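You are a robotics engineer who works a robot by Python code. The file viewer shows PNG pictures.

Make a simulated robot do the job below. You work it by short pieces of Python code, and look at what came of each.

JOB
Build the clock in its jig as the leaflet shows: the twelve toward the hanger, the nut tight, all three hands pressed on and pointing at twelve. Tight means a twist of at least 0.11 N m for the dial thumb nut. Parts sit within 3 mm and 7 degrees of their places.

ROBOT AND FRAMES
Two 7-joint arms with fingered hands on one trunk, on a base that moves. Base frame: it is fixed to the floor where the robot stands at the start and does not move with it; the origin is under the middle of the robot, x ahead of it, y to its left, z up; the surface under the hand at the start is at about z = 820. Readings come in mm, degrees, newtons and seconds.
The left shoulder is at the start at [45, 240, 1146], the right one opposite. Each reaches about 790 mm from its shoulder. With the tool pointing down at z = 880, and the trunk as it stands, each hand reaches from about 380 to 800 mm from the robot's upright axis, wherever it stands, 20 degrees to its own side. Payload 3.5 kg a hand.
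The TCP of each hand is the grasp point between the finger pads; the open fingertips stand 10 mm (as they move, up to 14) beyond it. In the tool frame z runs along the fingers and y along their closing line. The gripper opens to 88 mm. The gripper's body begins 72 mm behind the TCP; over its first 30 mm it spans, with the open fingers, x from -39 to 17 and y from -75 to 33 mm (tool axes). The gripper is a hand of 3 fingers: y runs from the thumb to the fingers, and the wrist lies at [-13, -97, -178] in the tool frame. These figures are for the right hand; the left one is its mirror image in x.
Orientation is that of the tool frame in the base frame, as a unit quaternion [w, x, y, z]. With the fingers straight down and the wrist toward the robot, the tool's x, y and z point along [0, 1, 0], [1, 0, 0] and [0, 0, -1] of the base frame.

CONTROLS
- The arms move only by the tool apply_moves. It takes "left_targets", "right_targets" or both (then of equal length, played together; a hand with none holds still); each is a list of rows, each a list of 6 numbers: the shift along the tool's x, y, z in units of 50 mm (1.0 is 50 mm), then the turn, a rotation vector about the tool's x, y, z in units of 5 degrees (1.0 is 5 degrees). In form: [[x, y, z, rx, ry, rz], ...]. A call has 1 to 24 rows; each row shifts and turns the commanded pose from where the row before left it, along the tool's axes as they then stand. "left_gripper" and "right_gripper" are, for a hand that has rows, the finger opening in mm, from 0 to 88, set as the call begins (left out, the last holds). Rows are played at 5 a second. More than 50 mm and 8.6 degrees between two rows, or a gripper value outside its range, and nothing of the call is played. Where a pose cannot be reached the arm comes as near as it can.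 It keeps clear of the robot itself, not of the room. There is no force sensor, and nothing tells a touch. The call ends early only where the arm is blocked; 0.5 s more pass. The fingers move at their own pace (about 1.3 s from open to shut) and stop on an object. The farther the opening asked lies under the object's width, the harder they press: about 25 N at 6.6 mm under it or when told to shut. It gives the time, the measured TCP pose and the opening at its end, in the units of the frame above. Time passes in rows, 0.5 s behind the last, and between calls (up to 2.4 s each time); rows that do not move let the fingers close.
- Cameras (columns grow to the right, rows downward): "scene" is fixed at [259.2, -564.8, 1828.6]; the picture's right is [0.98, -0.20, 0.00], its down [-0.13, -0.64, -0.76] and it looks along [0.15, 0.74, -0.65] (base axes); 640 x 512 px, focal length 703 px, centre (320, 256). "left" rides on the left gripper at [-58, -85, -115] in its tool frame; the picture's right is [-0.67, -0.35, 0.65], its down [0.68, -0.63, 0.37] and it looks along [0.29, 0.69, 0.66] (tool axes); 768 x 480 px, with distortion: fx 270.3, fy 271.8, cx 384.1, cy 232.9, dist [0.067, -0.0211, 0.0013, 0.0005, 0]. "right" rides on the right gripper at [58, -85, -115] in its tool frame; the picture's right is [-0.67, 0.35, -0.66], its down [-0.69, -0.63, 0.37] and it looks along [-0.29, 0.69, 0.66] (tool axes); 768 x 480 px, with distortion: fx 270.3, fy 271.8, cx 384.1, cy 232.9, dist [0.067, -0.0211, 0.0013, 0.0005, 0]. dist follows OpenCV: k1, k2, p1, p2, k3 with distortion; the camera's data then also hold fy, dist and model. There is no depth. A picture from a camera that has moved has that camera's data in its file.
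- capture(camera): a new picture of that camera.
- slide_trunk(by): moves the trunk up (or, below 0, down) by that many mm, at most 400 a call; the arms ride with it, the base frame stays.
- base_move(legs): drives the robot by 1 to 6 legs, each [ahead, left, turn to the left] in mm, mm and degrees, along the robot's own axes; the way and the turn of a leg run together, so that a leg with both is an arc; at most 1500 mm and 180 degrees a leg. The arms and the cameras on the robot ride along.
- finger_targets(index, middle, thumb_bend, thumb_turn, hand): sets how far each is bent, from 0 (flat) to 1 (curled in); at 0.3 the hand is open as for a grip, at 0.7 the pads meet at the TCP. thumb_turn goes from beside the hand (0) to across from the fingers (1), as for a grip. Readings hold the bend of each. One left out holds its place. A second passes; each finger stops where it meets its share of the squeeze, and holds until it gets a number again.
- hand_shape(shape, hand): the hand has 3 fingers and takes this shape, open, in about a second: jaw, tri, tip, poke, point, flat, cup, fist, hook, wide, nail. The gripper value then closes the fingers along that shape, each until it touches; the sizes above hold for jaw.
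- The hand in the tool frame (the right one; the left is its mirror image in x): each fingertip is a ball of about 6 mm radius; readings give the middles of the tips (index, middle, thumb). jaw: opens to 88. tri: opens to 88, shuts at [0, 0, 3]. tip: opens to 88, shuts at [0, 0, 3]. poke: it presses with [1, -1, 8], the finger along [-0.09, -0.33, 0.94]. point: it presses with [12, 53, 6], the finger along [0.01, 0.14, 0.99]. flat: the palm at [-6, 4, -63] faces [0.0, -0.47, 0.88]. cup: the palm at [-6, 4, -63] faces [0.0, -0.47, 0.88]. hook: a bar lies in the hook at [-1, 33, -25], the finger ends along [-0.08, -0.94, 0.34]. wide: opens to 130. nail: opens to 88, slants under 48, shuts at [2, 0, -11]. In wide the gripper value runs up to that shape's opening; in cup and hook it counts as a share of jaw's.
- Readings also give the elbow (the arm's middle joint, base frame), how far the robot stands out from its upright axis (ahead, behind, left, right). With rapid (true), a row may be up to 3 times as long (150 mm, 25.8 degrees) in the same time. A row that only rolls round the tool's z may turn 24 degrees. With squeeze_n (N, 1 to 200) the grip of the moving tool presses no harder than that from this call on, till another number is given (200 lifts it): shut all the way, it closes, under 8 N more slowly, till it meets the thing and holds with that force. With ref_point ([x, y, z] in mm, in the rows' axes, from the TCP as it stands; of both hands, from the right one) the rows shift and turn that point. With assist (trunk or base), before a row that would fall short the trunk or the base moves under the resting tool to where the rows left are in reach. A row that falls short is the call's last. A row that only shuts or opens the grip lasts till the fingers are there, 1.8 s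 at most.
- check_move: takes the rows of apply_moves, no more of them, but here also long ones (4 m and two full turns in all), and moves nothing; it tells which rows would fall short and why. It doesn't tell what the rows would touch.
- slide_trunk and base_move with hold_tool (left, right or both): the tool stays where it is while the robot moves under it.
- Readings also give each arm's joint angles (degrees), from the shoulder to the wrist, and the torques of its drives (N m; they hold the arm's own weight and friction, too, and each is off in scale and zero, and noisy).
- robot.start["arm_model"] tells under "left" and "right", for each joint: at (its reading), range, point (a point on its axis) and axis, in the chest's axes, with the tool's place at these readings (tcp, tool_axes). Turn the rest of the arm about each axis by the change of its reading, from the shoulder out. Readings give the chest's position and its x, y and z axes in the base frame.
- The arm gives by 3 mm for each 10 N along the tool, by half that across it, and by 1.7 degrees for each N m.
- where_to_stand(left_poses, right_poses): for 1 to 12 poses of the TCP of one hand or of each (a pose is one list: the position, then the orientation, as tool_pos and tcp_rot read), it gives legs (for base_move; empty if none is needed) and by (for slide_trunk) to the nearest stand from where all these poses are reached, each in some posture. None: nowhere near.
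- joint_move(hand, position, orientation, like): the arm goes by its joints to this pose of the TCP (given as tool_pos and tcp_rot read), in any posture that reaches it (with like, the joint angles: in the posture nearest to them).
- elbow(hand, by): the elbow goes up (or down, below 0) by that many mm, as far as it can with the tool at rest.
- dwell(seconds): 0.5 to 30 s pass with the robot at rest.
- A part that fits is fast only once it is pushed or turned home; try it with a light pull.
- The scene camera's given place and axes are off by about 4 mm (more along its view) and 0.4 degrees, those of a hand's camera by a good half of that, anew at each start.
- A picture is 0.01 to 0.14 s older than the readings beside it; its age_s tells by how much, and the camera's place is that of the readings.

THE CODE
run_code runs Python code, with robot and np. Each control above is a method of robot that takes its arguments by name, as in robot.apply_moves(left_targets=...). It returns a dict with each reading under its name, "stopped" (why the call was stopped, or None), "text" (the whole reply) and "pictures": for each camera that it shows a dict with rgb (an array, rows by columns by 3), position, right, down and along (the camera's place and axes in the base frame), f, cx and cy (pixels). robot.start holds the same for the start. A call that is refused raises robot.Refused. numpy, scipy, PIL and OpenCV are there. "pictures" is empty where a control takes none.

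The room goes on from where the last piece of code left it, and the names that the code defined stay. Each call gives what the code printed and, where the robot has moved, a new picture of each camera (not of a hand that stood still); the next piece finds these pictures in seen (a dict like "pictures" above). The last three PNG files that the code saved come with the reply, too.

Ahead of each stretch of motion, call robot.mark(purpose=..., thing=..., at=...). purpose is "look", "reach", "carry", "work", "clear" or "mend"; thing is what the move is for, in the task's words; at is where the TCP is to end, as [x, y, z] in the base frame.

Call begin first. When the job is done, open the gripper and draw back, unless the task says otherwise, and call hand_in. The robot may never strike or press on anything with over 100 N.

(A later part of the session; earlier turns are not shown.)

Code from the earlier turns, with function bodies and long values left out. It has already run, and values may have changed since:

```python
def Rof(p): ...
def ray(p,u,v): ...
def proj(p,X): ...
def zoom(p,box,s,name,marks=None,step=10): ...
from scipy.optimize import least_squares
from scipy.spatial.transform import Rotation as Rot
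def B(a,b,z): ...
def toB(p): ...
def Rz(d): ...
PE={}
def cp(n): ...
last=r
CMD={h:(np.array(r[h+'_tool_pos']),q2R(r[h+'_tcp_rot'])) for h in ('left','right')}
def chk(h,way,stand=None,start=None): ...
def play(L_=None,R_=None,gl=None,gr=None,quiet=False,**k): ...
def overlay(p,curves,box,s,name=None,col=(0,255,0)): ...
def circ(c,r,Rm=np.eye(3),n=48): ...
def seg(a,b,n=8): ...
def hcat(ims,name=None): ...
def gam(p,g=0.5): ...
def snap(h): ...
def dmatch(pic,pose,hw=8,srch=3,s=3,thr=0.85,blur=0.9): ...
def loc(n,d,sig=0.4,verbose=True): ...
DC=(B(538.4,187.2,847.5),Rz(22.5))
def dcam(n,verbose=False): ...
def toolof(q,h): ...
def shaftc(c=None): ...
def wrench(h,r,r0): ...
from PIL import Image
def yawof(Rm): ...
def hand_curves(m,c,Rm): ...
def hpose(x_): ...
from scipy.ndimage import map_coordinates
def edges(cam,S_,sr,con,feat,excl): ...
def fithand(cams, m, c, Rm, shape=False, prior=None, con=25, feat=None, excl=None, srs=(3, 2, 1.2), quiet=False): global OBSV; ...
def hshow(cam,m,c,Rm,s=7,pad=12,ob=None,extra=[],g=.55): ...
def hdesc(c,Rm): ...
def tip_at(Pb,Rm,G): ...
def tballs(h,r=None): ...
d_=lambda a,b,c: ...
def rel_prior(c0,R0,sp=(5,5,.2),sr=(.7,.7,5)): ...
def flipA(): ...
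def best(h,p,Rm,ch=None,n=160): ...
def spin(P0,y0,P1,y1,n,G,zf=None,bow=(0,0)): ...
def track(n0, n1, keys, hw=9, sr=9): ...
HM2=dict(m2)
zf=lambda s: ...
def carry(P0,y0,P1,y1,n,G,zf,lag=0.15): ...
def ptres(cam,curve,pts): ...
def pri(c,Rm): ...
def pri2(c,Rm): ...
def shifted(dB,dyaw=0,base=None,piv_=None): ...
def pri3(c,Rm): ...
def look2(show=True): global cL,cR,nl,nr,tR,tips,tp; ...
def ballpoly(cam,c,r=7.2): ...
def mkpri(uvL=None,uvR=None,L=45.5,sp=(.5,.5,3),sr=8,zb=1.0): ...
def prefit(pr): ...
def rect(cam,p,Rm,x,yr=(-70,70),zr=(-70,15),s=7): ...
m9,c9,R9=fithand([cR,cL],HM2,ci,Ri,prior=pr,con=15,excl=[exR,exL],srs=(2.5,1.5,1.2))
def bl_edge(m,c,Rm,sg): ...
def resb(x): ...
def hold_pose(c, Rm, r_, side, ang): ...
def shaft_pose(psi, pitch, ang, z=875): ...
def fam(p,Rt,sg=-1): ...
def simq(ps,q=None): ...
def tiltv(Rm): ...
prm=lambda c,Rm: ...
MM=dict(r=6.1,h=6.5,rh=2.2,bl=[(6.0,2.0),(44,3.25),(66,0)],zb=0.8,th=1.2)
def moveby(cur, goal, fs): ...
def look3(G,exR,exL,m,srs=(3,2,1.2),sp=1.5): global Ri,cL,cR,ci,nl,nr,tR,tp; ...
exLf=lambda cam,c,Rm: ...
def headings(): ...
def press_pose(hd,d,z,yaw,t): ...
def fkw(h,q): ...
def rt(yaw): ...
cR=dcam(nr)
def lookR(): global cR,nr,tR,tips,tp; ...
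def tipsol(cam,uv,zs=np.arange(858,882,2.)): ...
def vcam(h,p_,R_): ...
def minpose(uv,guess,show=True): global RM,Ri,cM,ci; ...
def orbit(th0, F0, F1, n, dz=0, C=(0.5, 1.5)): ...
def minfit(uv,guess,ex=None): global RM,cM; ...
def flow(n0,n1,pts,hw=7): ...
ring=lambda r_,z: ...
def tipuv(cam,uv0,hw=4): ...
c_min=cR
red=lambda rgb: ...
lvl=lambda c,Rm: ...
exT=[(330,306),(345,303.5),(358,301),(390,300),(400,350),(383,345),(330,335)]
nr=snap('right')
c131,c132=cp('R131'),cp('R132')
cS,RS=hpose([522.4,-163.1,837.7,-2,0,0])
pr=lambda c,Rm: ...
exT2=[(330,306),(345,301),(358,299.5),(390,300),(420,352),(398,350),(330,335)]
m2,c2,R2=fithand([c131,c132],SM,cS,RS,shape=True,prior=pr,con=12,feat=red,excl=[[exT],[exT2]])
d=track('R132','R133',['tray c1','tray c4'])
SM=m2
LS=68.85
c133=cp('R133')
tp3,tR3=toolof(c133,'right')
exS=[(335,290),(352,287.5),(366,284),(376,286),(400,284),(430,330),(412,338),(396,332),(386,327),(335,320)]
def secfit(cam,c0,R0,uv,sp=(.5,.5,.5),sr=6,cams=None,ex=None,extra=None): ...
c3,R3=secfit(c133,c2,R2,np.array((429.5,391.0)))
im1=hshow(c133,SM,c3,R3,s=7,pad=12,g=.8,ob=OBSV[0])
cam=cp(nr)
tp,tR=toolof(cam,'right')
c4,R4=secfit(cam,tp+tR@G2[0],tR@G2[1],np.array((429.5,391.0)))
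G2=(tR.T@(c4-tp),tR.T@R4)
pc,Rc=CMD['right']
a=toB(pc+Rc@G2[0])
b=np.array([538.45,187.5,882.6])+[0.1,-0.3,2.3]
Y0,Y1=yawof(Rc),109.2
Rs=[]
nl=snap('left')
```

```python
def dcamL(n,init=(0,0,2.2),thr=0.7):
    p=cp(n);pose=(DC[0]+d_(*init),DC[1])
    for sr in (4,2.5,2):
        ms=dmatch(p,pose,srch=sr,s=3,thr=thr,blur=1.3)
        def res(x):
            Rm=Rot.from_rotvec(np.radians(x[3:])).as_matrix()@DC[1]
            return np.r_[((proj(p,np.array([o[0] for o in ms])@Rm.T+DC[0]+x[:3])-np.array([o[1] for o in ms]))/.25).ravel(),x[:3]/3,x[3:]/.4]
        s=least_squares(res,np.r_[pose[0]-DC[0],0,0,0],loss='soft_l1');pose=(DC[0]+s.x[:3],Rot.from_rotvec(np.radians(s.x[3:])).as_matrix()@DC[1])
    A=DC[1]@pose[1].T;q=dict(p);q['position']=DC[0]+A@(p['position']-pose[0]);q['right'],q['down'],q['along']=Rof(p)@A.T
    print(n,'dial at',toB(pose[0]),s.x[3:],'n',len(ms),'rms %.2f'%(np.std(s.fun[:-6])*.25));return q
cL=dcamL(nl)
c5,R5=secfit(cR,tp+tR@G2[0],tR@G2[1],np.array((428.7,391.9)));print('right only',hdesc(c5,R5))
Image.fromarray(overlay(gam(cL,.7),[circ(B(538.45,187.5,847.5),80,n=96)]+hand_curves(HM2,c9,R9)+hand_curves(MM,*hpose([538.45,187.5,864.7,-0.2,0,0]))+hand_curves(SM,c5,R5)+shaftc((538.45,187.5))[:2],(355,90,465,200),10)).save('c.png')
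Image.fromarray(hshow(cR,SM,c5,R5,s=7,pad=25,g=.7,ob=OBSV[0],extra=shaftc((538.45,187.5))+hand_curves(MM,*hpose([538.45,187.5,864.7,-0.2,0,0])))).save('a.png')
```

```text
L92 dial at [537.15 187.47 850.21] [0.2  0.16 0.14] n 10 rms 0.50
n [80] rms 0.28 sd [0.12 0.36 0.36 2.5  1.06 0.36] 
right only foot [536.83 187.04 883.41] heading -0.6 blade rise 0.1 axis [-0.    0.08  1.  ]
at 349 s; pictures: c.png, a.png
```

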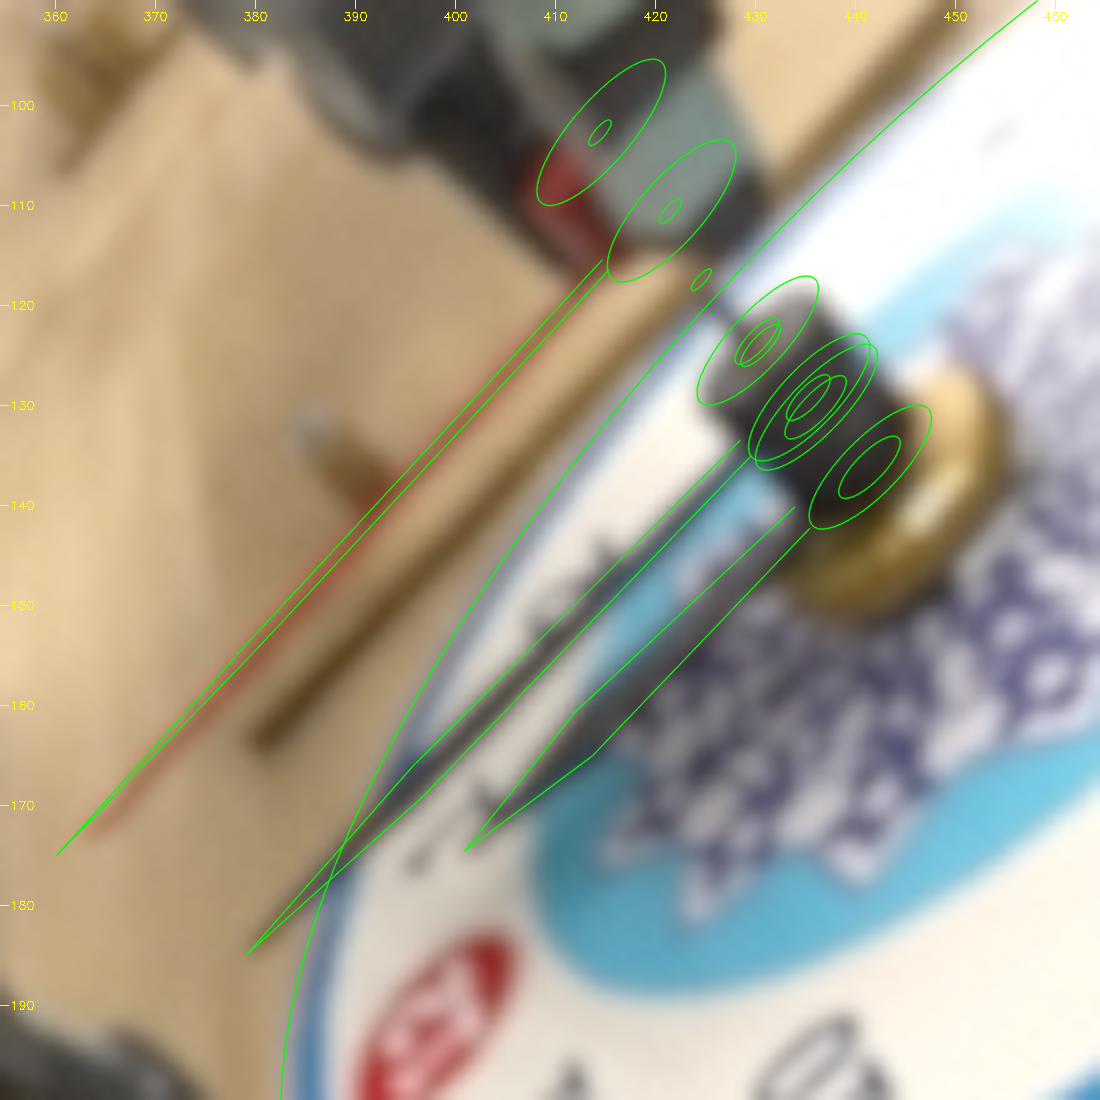

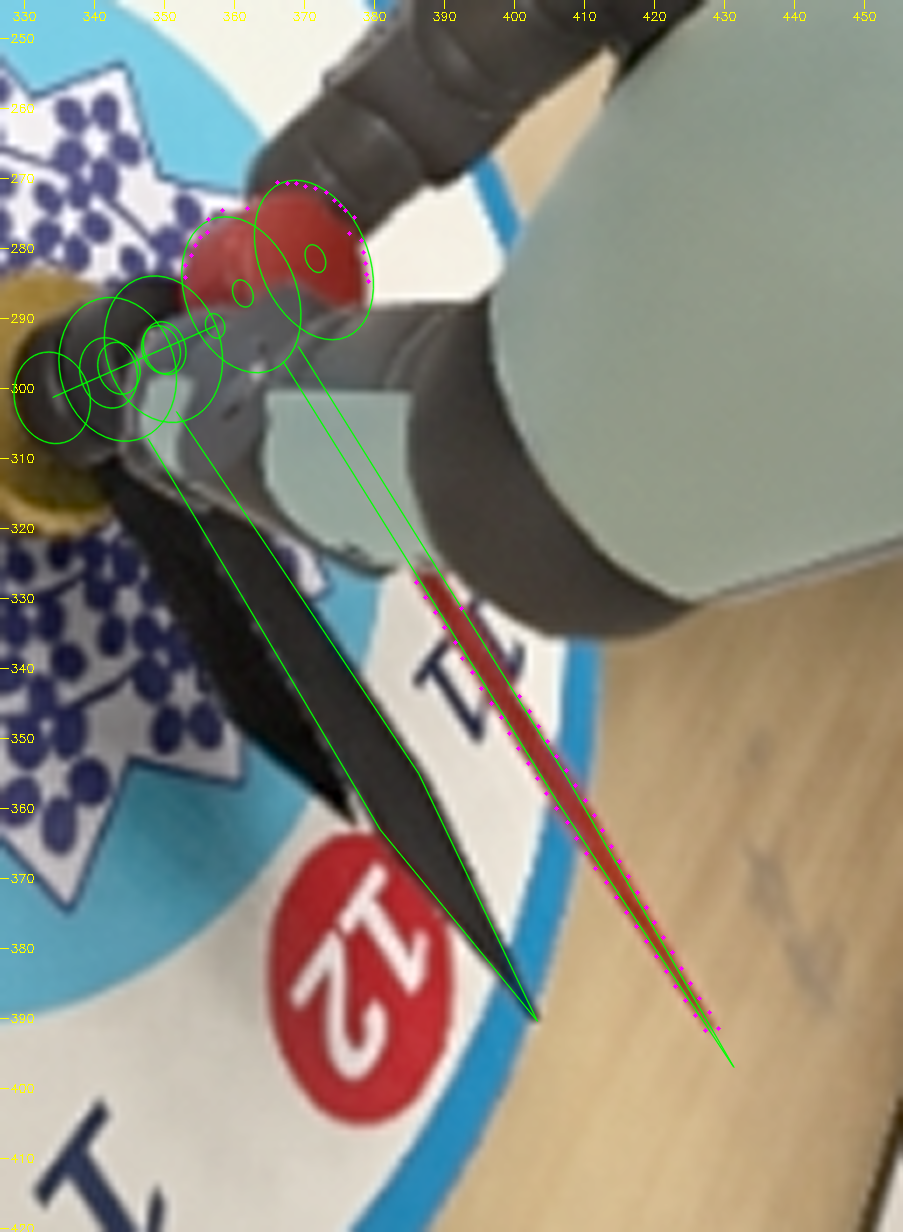

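```python
red=lambda rgb:-(rgb[...,0]-rgb[...,1])/(rgb[...,0]+rgb[...,1]+20)*300
dark=lambda rgb:rgb[...,1]
def ridge(cam,P0,P1,ts,feat,hw=3.0):
    G_=feat(cam['rgb'].astype(float));out=[]
    a,b=proj(cam,np.array([P0,P1]));tg=(b-a)/np.linalg.norm(b-a);nn=np.array([-tg[1],tg[0]]);s=np.arange(-hw,hw+.01,.25)
    for t in ts:
        uv=proj(cam,P0+(P1-P0)*t)[0];Q=uv+s[:,None]*nn
        v=np.mean([map_coordinates(G_,[(Q+k*tg)[:,1],(Q+k*tg)[:,0]],order=3) for k in(-1.5,-.5,.5,1.5)],0)
        w=np.linspace(v[0],v[-1],len(v))-v;w=np.maximum(w-.35*w.max(),0);out.append((w*s).sum()/w.sum())
    return np.array(out),nn
cMs,RMs=hpose([538.45,187.5,864.7,-0.2,0,0])
ts=np.array([.2,.3,.4,.55,.65,.75,.85,.92])
om,nn=ridge(cL,cMs+RMs@[0,0,.8],cMs+RMs@[66,0,.8],ts,dark,3.5);print('minute',om.round(2),nn)
os_,nn=ridge(cL,c5+R5@[0,0,.9],c5+R5@[68.85,0,.9],ts,red);print('second',os_.round(2))
print('px per mm z',(proj(cL,c5+[0,0,1])[0]-proj(cL,c5)[0])@nn,'per mm e2',(proj(cL,c5+d_(0,1,0))[0]-proj(cL,c5)[0])@nn)
# shape again with this feature
pr=lambda c,Rm:np.r_[np.degrees(Rm[:2,2])/0.5,toB(c-B(522.4,-163.1,837.7))/np.array([.4,.4,.3])]
m3,c2,R2=fithand([c131,c132],SM,c2,R2,shape=True,prior=pr,con=12,feat=red,excl=[[exT],[exT2]]);print(hdesc(c2,R2))
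```

```text
minute [-0.37  0.06 -0.06 -0.25  0.05  0.02 -0.4   0.02] [-0.71 -0.7 ]
second [-0.06 -0.2  -0.05 -0.54 -0.73 -0.87 -0.91 -1.03]
px per mm z 1.2657733869977366 per mm e2 -0.4133221537670381
n [80, 78] rms 0.14 sd [0.06 0.22 0.25 0.5  0.55 0.48 0.07 0.2  0.33 1.38 3.34 0.12 2.25] {'r': np.float64(6.222893448121751), 'h': np.float64(8.278409803806657), 'rh': 1.1, 'bl': [(6.0, np.float64(1.137791272653059)), (np.float64(45.39432061211677), np.float64(1.0320564198563222)), (np.float64(71.94998492187631), 0)], 'zb': np.float64(0.8975929041718544), 'th': 0.8}
foot [ 522.29 -163.19  837.71] heading -2.3 blade rise 0.4 axis [-0.01  0.    1.  ]
at 349 s; pictures: none, as the robot has not moved
```

```python
SM=m3
def secjoint(c0,R0,uv,sp=(.8,.8,.8),sr=4):
    om,nn=ridge(cL,cMs+RMs@[0,0,.8],cMs+RMs@[66,0,.8],ts,dark,3.5);ref=np.median(om)
    c,Rm=c0,R0
    for it in range(2):
        P0,P1=c+Rm@[0,0,.9],c+Rm@[68.85,0,.9]
        o,nn=ridge(cL,P0,P1,ts,red);tgt=np.array([proj(cL,P0+(P1-P0)*t)[0]@nn for t in ts])+o-ref
        ext=lambda c,Rm:(proj(cL,np.array([c+Rm@[68.85*t,0,.9] for t in ts]))@nn-tgt)/.25
        c,Rm=secfit(cR,c0,R0,uv,sp=sp,sr=sr,extra=ext)
    print('ref %.2f'%ref,'left res',(ext(c,Rm)*.25).round(2));return c,Rm
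c5,R5=secjoint(tp+tR@G2[0],tR@G2[1],np.array((428.7,391.9)));print(hdesc(c5,R5))
print('G',tR.T@(c5-tp),tR.T@R5[:,2])
Image.fromarray(hshow(cR,SM,c5,R5,s=9,pad=15,g=.7,ob=OBSV[0],extra=shaftc((538.45,187.5)))).save('a.png')
# the pin as the right camera saw it after the minute hand was let go
Image.fromarray(overlay(gam(c_min,.55),shaftc((538.45,187.5))[:2]+[circ(B(538.45,187.5,871.2),6.1)],(335,270,375,310),20)).save('b.png')
```

```text
n [84] rms 0.37 sd [0.11 0.19 0.15 2.38 1.01 0.23] 
n [84] rms 0.37 sd [0.11 0.19 0.16 2.35 1.   0.24] 
ref -0.02 left res [-0.09 -0.06 -0.35  0.05  0.12  0.14  0.05  0.15]
foot [537.02 186.96 883.5 ] heading 0.0 blade rise -0.6 axis [0.01 0.09 1.  ]
G [-0.26 -0.76  6.77] [-0.04  0.14 -0.99]
at 349 s; pictures: a.png, b.png
```

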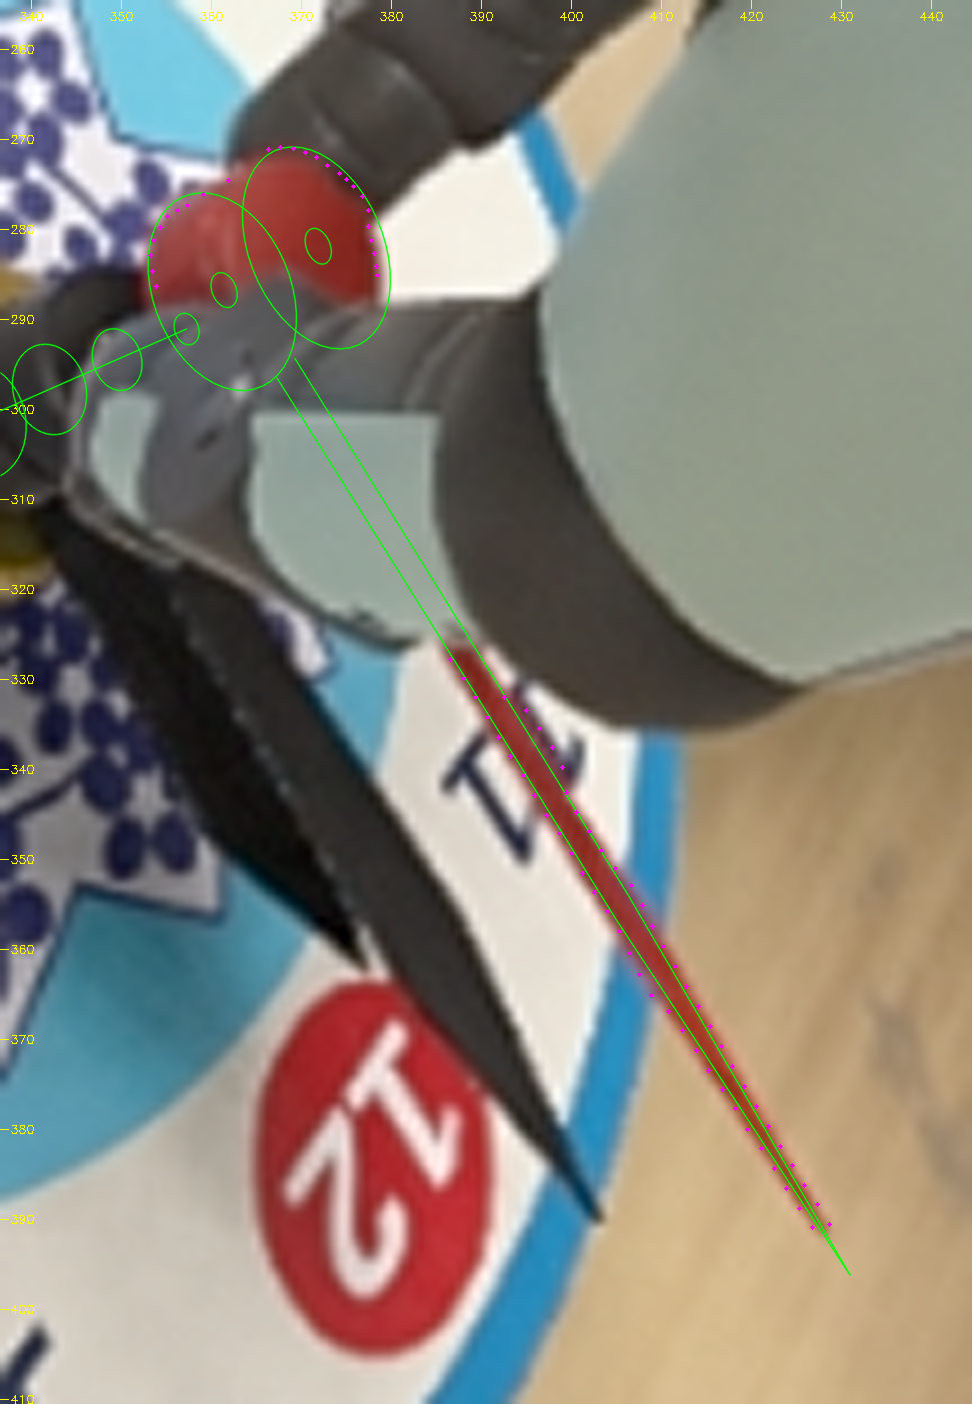

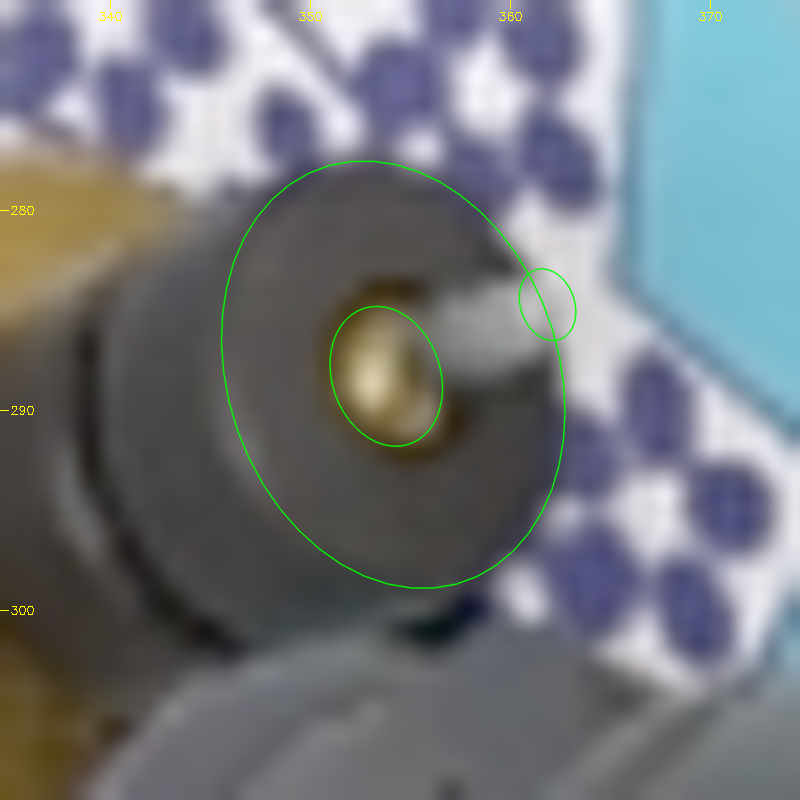

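```python
pc,Rc=CMD['right'];piv=pc+Rc@G2[0]
dv=d_(1.5,0.35,-4.5);p1=piv+Rz(0.7)@(pc-piv);R1=Rz(0.7)@Rc
play(R_=[(p1+dv*np.array([.7,.7,.25]),R1),(p1+dv*np.array([1,1,.65]),R1),(p1+dv,R1)])
def seclook(uv=(428.7,391.9)):
    global nl,cL,c5,R5
    lookR();nl=snap('left');cL=dcamL(nl)
    print('by G',hdesc(tp+tR@G2[0],tR@G2[1]))
    c5,R5=secjoint(tp+tR@G2[0],tR@G2[1],np.array(uv),sr=2.5);print('fit ',hdesc(c5,R5))
    Image.fromarray(hshow(cR,SM,c5,R5,s=8,pad=18,g=.7,ob=OBSV[0],extra=shaftc((538.45,187.5))[:2])).save('a.png')
    Image.fromarray(zoom(gam(cL,0.7),(355,90,465,200),10,None)).save('c.png')
seclook()
```

```text
t 350.0 chest [24.2, 128.5, 1149.7]
right [428.5 375.6 885.4] B [538.65 185.85 885.4 ] err [-0.3  -2.28 -2.02] rot err [ 0.06  0.35 -0.26] w 4.6 
   q [86.9, 25.9, -79.2, 70.3, 137.9, -65.3, -43.9] el [448.4, 27.6, 1115.6] tips [[0.7, 8.7, 4.0], [-7.3, -2.5, -44.2], [-0.4, -12.2, 3.0]]
R136 dial seen at [539.25 184.47 847.93] twelve 0.94 tilt [0.33 0.15] n 16 rms 0.20
R136 PT [538.57 188.53 881.5 ] idx [535.01 196.54 881.01] thumb [542.99 177.17 880.79] shaft in tool [ 0.46 -0.93  2.95] cmd-true [ 1.16 -0.52  2.92] yaw 109.4 w 4.6 [[0.7, 8.7, 4.0], [-7.3, -2.5, -44.2], [-0.4, -12.2, 3.0]]
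L93 dial at [537.02 187.91 850.42] [0.2  0.21 0.05] n 10 rms 0.48
by G foot [538.87 188.1  877.48] heading 0.9 blade rise 0.4 axis [-0.01  0.03  1.  ]
n [78] rms 0.36 sd [0.11 0.17 0.15 2.   0.91 0.23] 
n [79] rms 0.36 sd [0.11 0.18 0.15 2.18 0.98 0.23] 
ref -0.03 left res [ 0.05  0.01 -0.11 -0.19 -0.26  0.06  0.31  0.25]
fit  foot [539.12 187.67 877.73] heading 1.1 blade rise -0.6 axis [0.01 0.18 0.98]
at 350 s; pictures: scene, right, a.png, c.png
```

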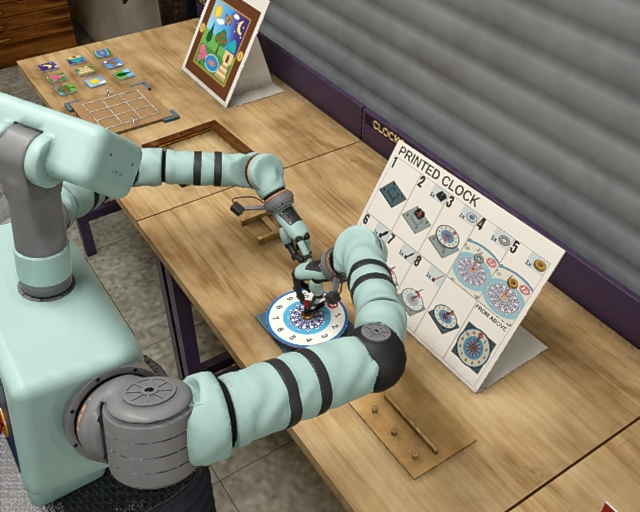

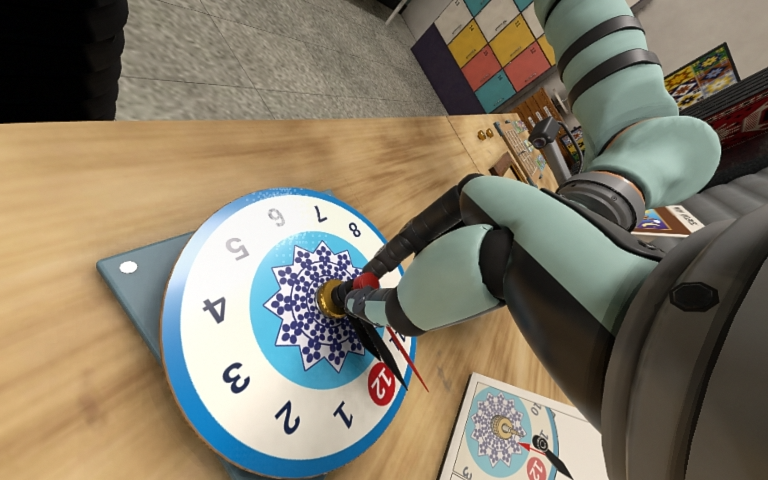

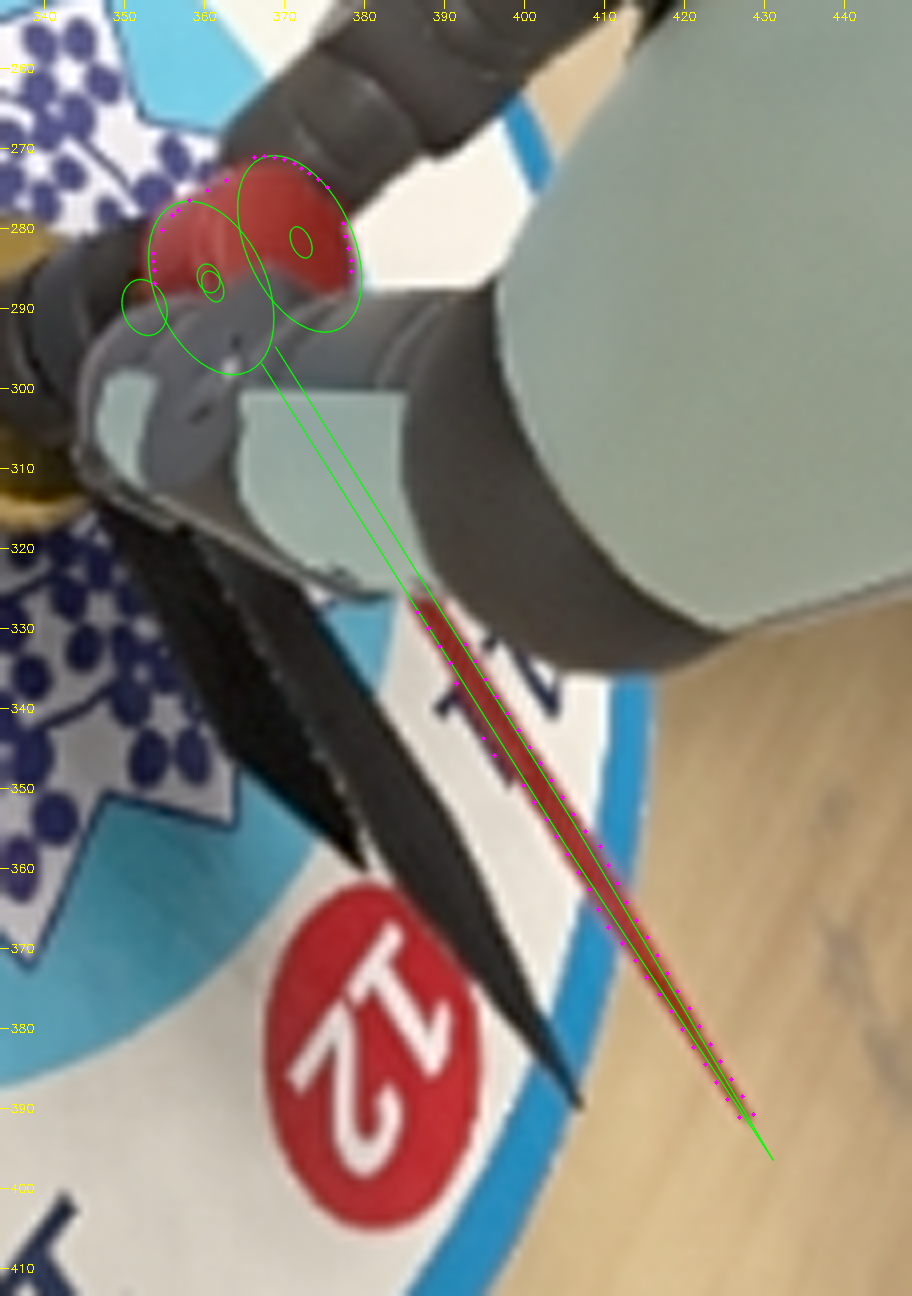

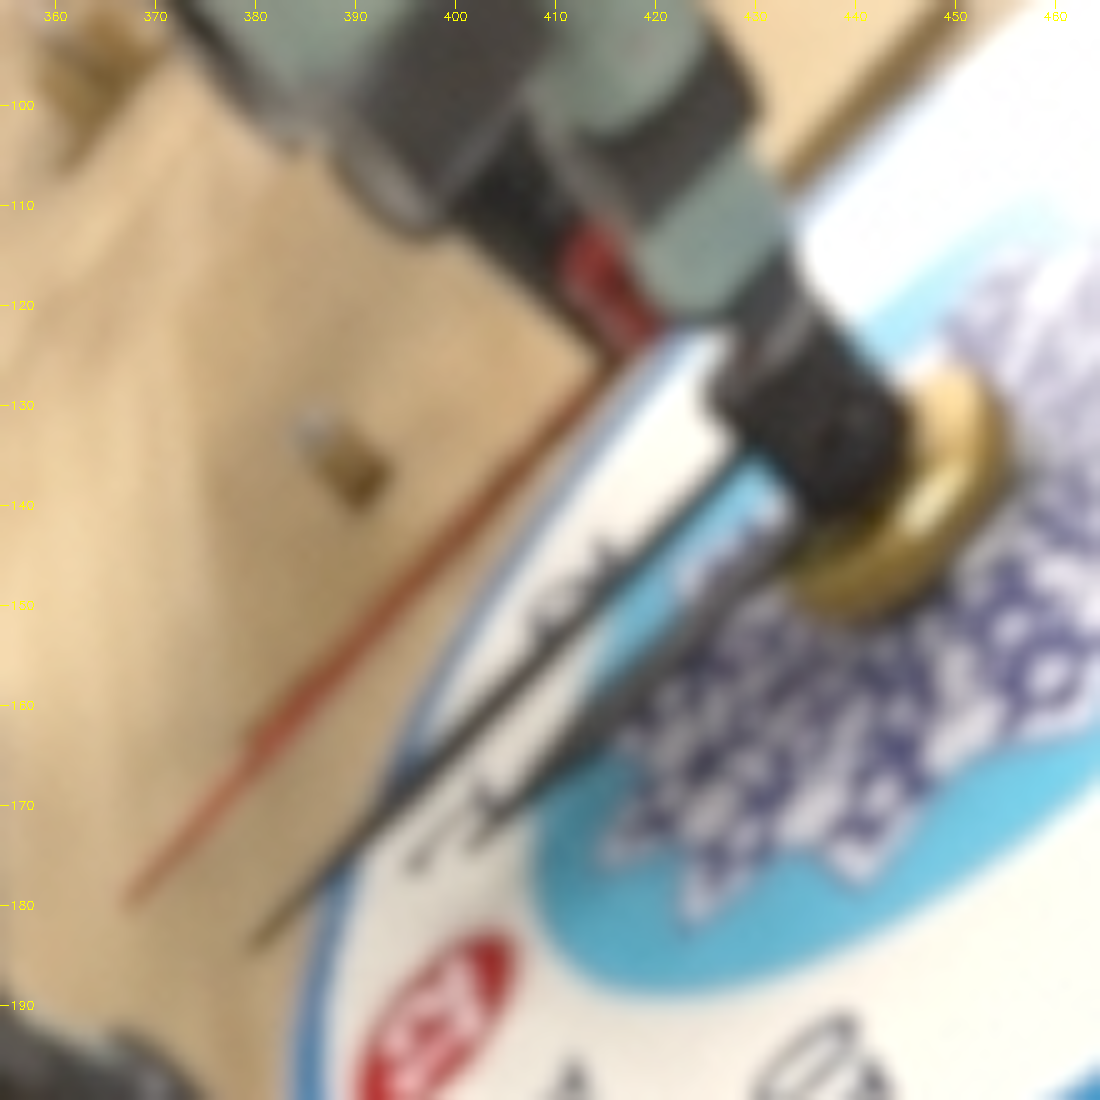

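```python
pc,Rc=CMD['right'];r5=last;nA=nr
play(R_=[(pc+d_(-.6,-.6,-.1),Rc),(pc+d_(-.65,-.65,-1.0),Rc),(pc+d_(-.65,-.65,-2.0),Rc)])
seclook()
print('F',wrench('right',last,r5))
print('cap and needle moved in the picture by',flow(nA,nr,[(356,281),(375,277),(427,389),(405,356)],hw=4).round(2).tolist())
```

```text
t 350.8 chest [24.2, 128.4, 1149.7]
right [428.8 375.4 884.2] B [538.85 185.55 884.2 ] err [ 0.35 -1.63 -1.22] rot err [ 0.06  0.35 -0.26] w 4.6 
   q [86.7, 26.1, -79.2, 70.5, 137.8, -65.1, -43.9] el [450.1, 26.6, 1114.8] tips [[0.7, 8.7, 4.0], [-7.3, -2.5, -44.2], [-0.4, -12.2, 3.0]]
R137 dial seen at [540.08 185.91 847.82] twelve 0.89 tilt [0.23 0.18] n 15 rms 0.18
R137 PT [538.13 187.54 880.59] idx [534.57 195.56 880.1 ] thumb [542.55 176.19 879.88] shaft in tool [-0.28 -0.15  2.99] cmd-true [ 0.95 -0.18  1.83] yaw 109.4 w 4.6 [[0.7, 8.7, 4.0], [-7.3, -2.5, -44.2], [-0.4, -12.2, 3.0]]
L94 dial at [537.12 187.57 850.25] [0.23 0.17 0.12] n 10 rms 0.43
by G foot [538.43 187.12 876.57] heading 0.9 blade rise 0.4 axis [-0.01  0.03  1.  ]
n [77] rms 0.37 sd [0.11 0.17 0.14 2.06 0.91 0.2 ] 
n [78] rms 0.37 sd [0.11 0.17 0.14 2.08 0.93 0.2 ] 
ref 0.05 left res [-0.02 -0.03  0.04  0.04  0.03 -0.02  0.01  0.03]
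fit  foot [537.98 187.02 877.17] heading 1.0 blade rise 0.5 axis [-0.01  0.01  1.  ]
F [0.66 0.17 1.39]
cap and needle moved in the picture by [[1.5299999713897705, -0.6000000238418579], [1.1699999570846558, -0.8799999952316284], [3.390000104904175, 1.0099999904632568], [1.6100000143051147, -0.7099999785423279]]
at 351 s; pictures: scene, a.png, c.png
```

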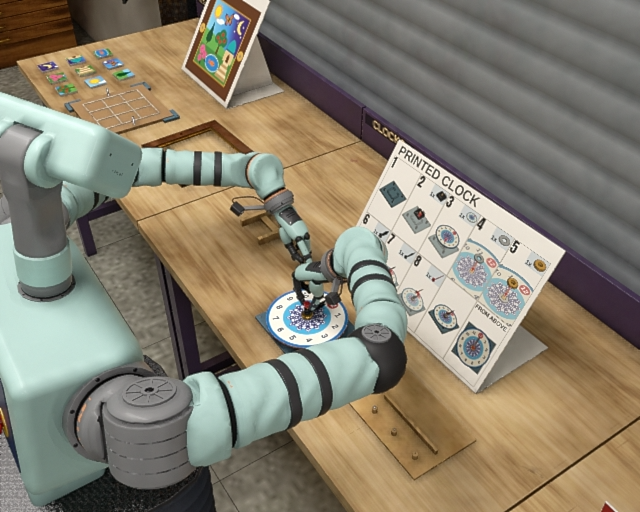

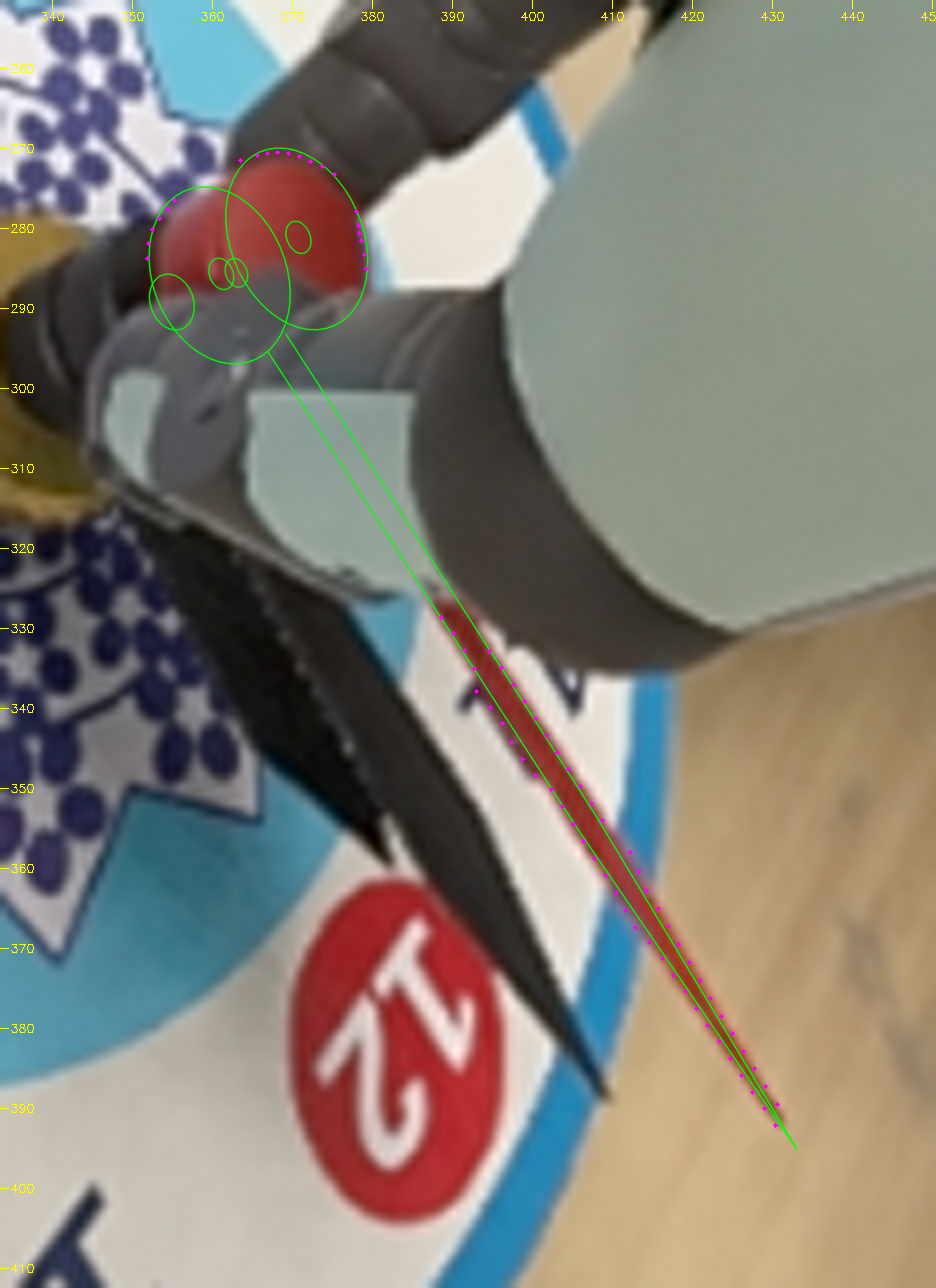

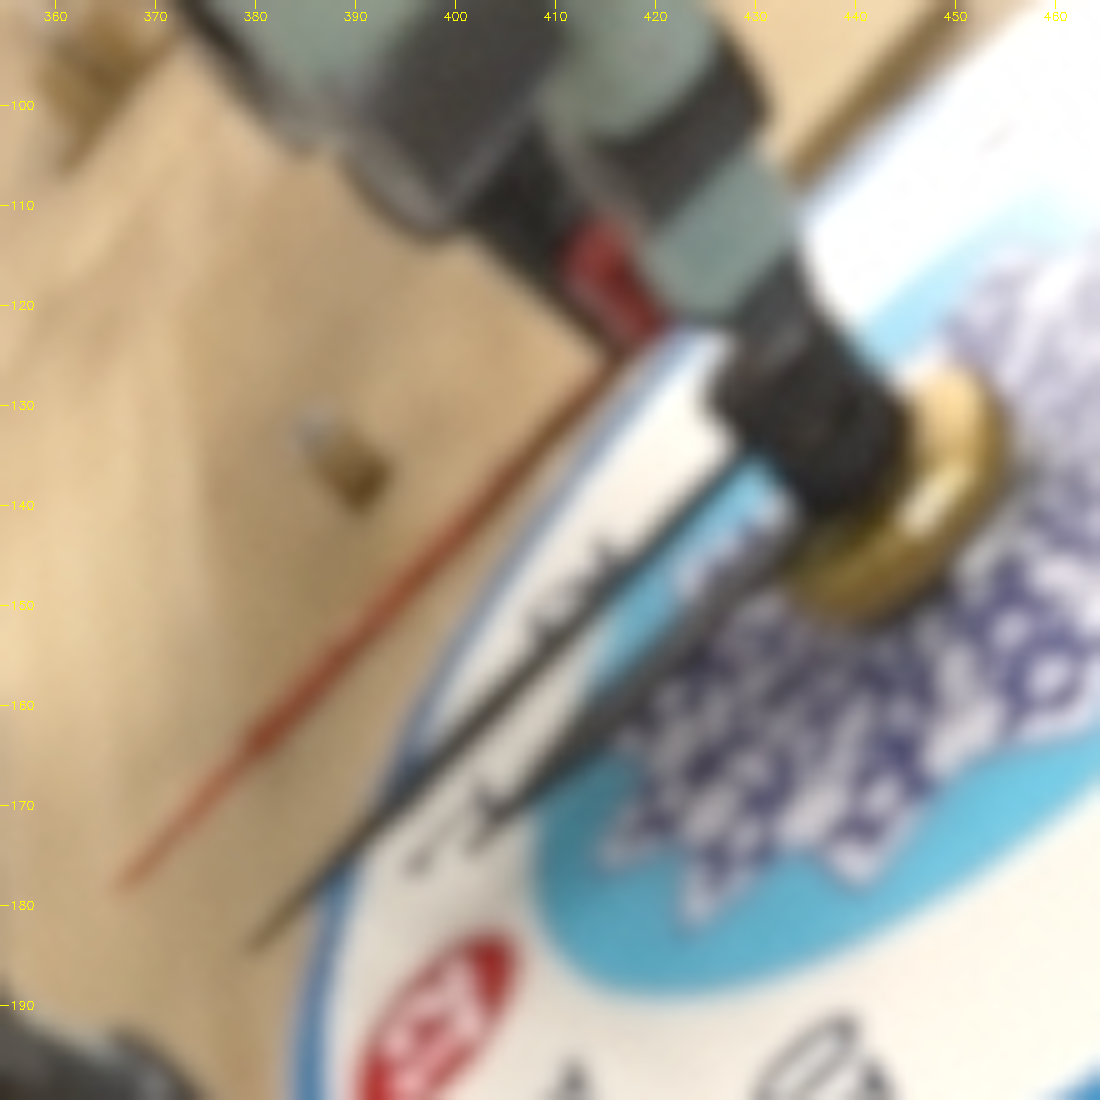

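```python
pc,Rc=CMD['right']
play(R_=[(pc+d_(.2,.35,0),Rc),(pc+d_(.4,.7,0),Rc)])
seclook()
print('F',wrench('right',last,r5))
print('cap and needle moved in the picture by',flow(nA,nr,[(356,281),(375,277),(427,389),(405,356)],hw=4).round(2).tolist())
print('foot px',proj(cR,c5),'pin px',proj(cR,B(538.45,187.5,toB(c5)[2])))
```

```text
t 351.3 chest [24.1, 128.3, 1149.7]
right [429.2 375.8 884.1] B [539.38 185.77 884.1 ] err [ 0.65 -2.03 -1.32] rot err [ 0.06  0.35 -0.26] w 4.6 
   q [86.7, 25.9, -79.2, 70.2, 137.9, -65.3, -44.0] el [452.0, 22.4, 1111.9] tips [[0.7, 8.7, 4.0], [-7.3, -2.5, -44.2], [-0.4, -12.2, 3.0]]
R138 dial seen at [540.13 185.93 847.81] twelve 0.90 tilt [0.23 0.16] n 15 rms 0.20
R138 PT [538.64 187.69 880.48] idx [535.07 195.71 879.98] thumb [543.05 176.33 879.77] shaft in tool [ 0.24 -0.12  2.99] cmd-true [0.85 0.37 1.94] yaw 109.4 w 4.6 [[0.7, 8.7, 4.0], [-7.3, -2.5, -44.2], [-0.4, -12.2, 3.0]]
L95 dial at [537.13 187.44 850.17] [0.21 0.15 0.13] n 10 rms 0.51
by G foot [538.93 187.26 876.46] heading 0.9 blade rise 0.4 axis [-0.01  0.03  1.  ]
n [78] rms 0.46 sd [0.11 0.22 0.18 2.46 1.09 0.32] 
n [77] rms 0.47 sd [0.1  0.2  0.17 2.52 1.13 0.31] 
ref 0.00 left res [ 0.12  0.06 -0.11 -0.4  -0.31  0.04  0.09  0.22]
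fit  foot [539.06 186.72 877.93] heading 0.8 blade rise -3.0 axis [0.05 0.11 0.99]
F [0.14 0.13 1.64]
cap and needle moved in the picture by [[1.2300000190734863, -0.5899999737739563], [0.8100000023841858, -0.8100000023841858], [-3.2899999618530273, -0.7900000214576721], [0.8100000023841858, 4.079999923706055]]
foot px [[362.24 286.59]] pin px [[362.47 284.94]]
at 351 s; pictures: scene, a.png, c.png
```

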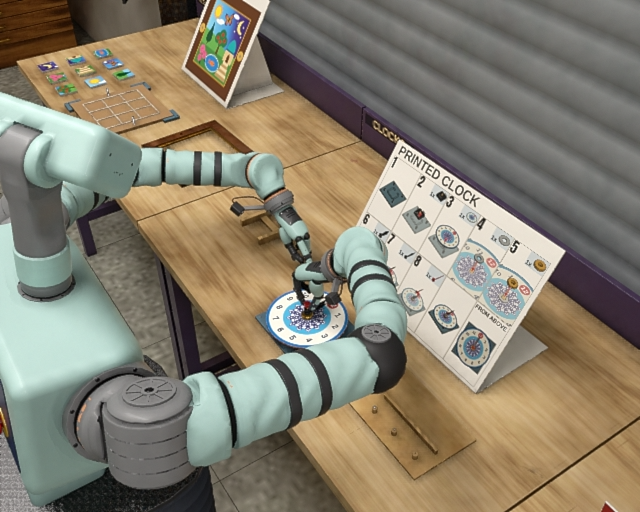

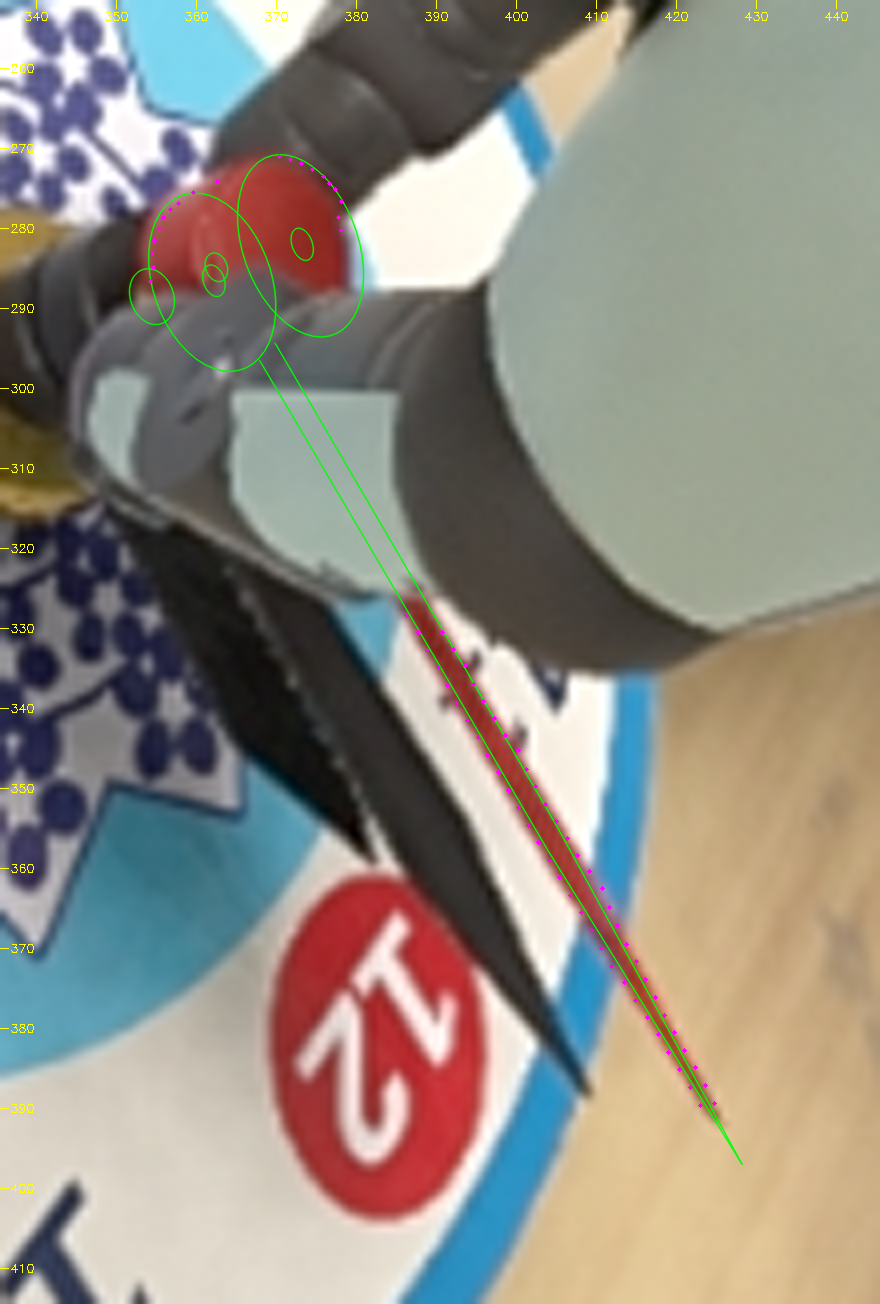

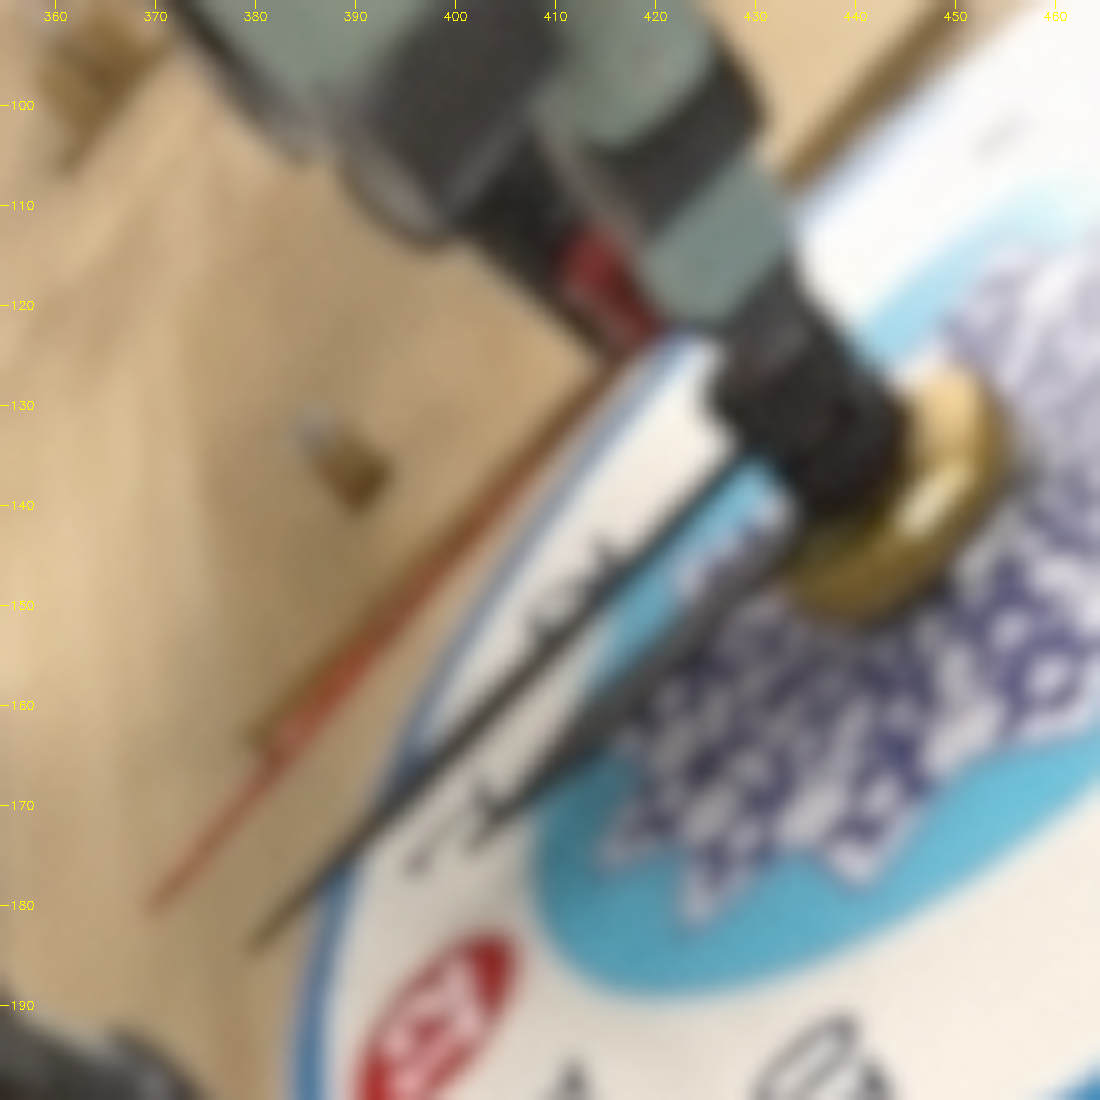

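```python
views={n:dcam(n) for n in ('R114','R115','R127','R128','R130')}
ims=[]
for n,c_ in views.items():
    uv=proj(c_,B(538.45,187.5,875))[0];b=(int(uv[0]-10),int(uv[1]-9),int(uv[0]+10),int(uv[1]+9))
    ims.append(overlay(gam(c_,.8),[circ(B(538.45,187.5,877.3),1.0),seg(B(538.45,187.5,871),B(538.45,187.5,877.3))],b,19))
ims2=[]
for n,c_ in views.items():
    uv=proj(c_,B(538.45,187.5,875))[0];b=(int(uv[0]-10),int(uv[1]-9),int(uv[0]+10),int(uv[1]+9))
    ims2.append(zoom(gam(c_,.8),b,19,None,step=5))
Image.fromarray(np.vstack([np.hstack(ims),np.hstack(ims2)])).save('a.png')
ims=[]
for n in ('L90','L91','L92'):
    c_=dcamL(n);ims.append(overlay(gam(c_,.8),[circ(B(538.45,187.5,877.3),1.0),circ(B(538.45,187.5,871.2),6.1)],(417,110,445,138),20))
Image.fromarray(np.hstack(ims)).save('b.png')
Image.fromarray(zoom(gam(cp('R134'),.8),(320,285,352,312),22,None,step=5)).save('c.png')
```

```text
R114 dial seen at [538.14 185.27 848.38] twelve 1.31 tilt [-0.33  0.24] n 10 rms 0.09
R115 dial seen at [538.37 187.13 848.41] twelve 1.48 tilt [-0.09  0.16] n 8 rms 0.06
R127 dial seen at [538.15 185.87 847.74] twelve 0.95 tilt [0.26 0.05] n 15 rms 0.19
R128 dial seen at [538.8  184.85 848.07] twelve 0.84 tilt [0.27 0.03] n 15 rms 0.20
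R130 dial seen at [538.49 186.09 849.33] twelve 0.92 tilt [0.23 0.  ] n 17 rms 0.19
L90 dial at [538.63 188.33 848.39] [0.32 0.16 0.26] n 12 rms 0.38
L91 dial at [538.77 187.85 848.08] [0.28 0.1  0.27] n 12 rms 0.32
L92 dial at [537.15 187.47 850.21] [0.2  0.16 0.14] n 10 rms 0.50
at 351 s; pictures: a.png, b.png, c.png
```

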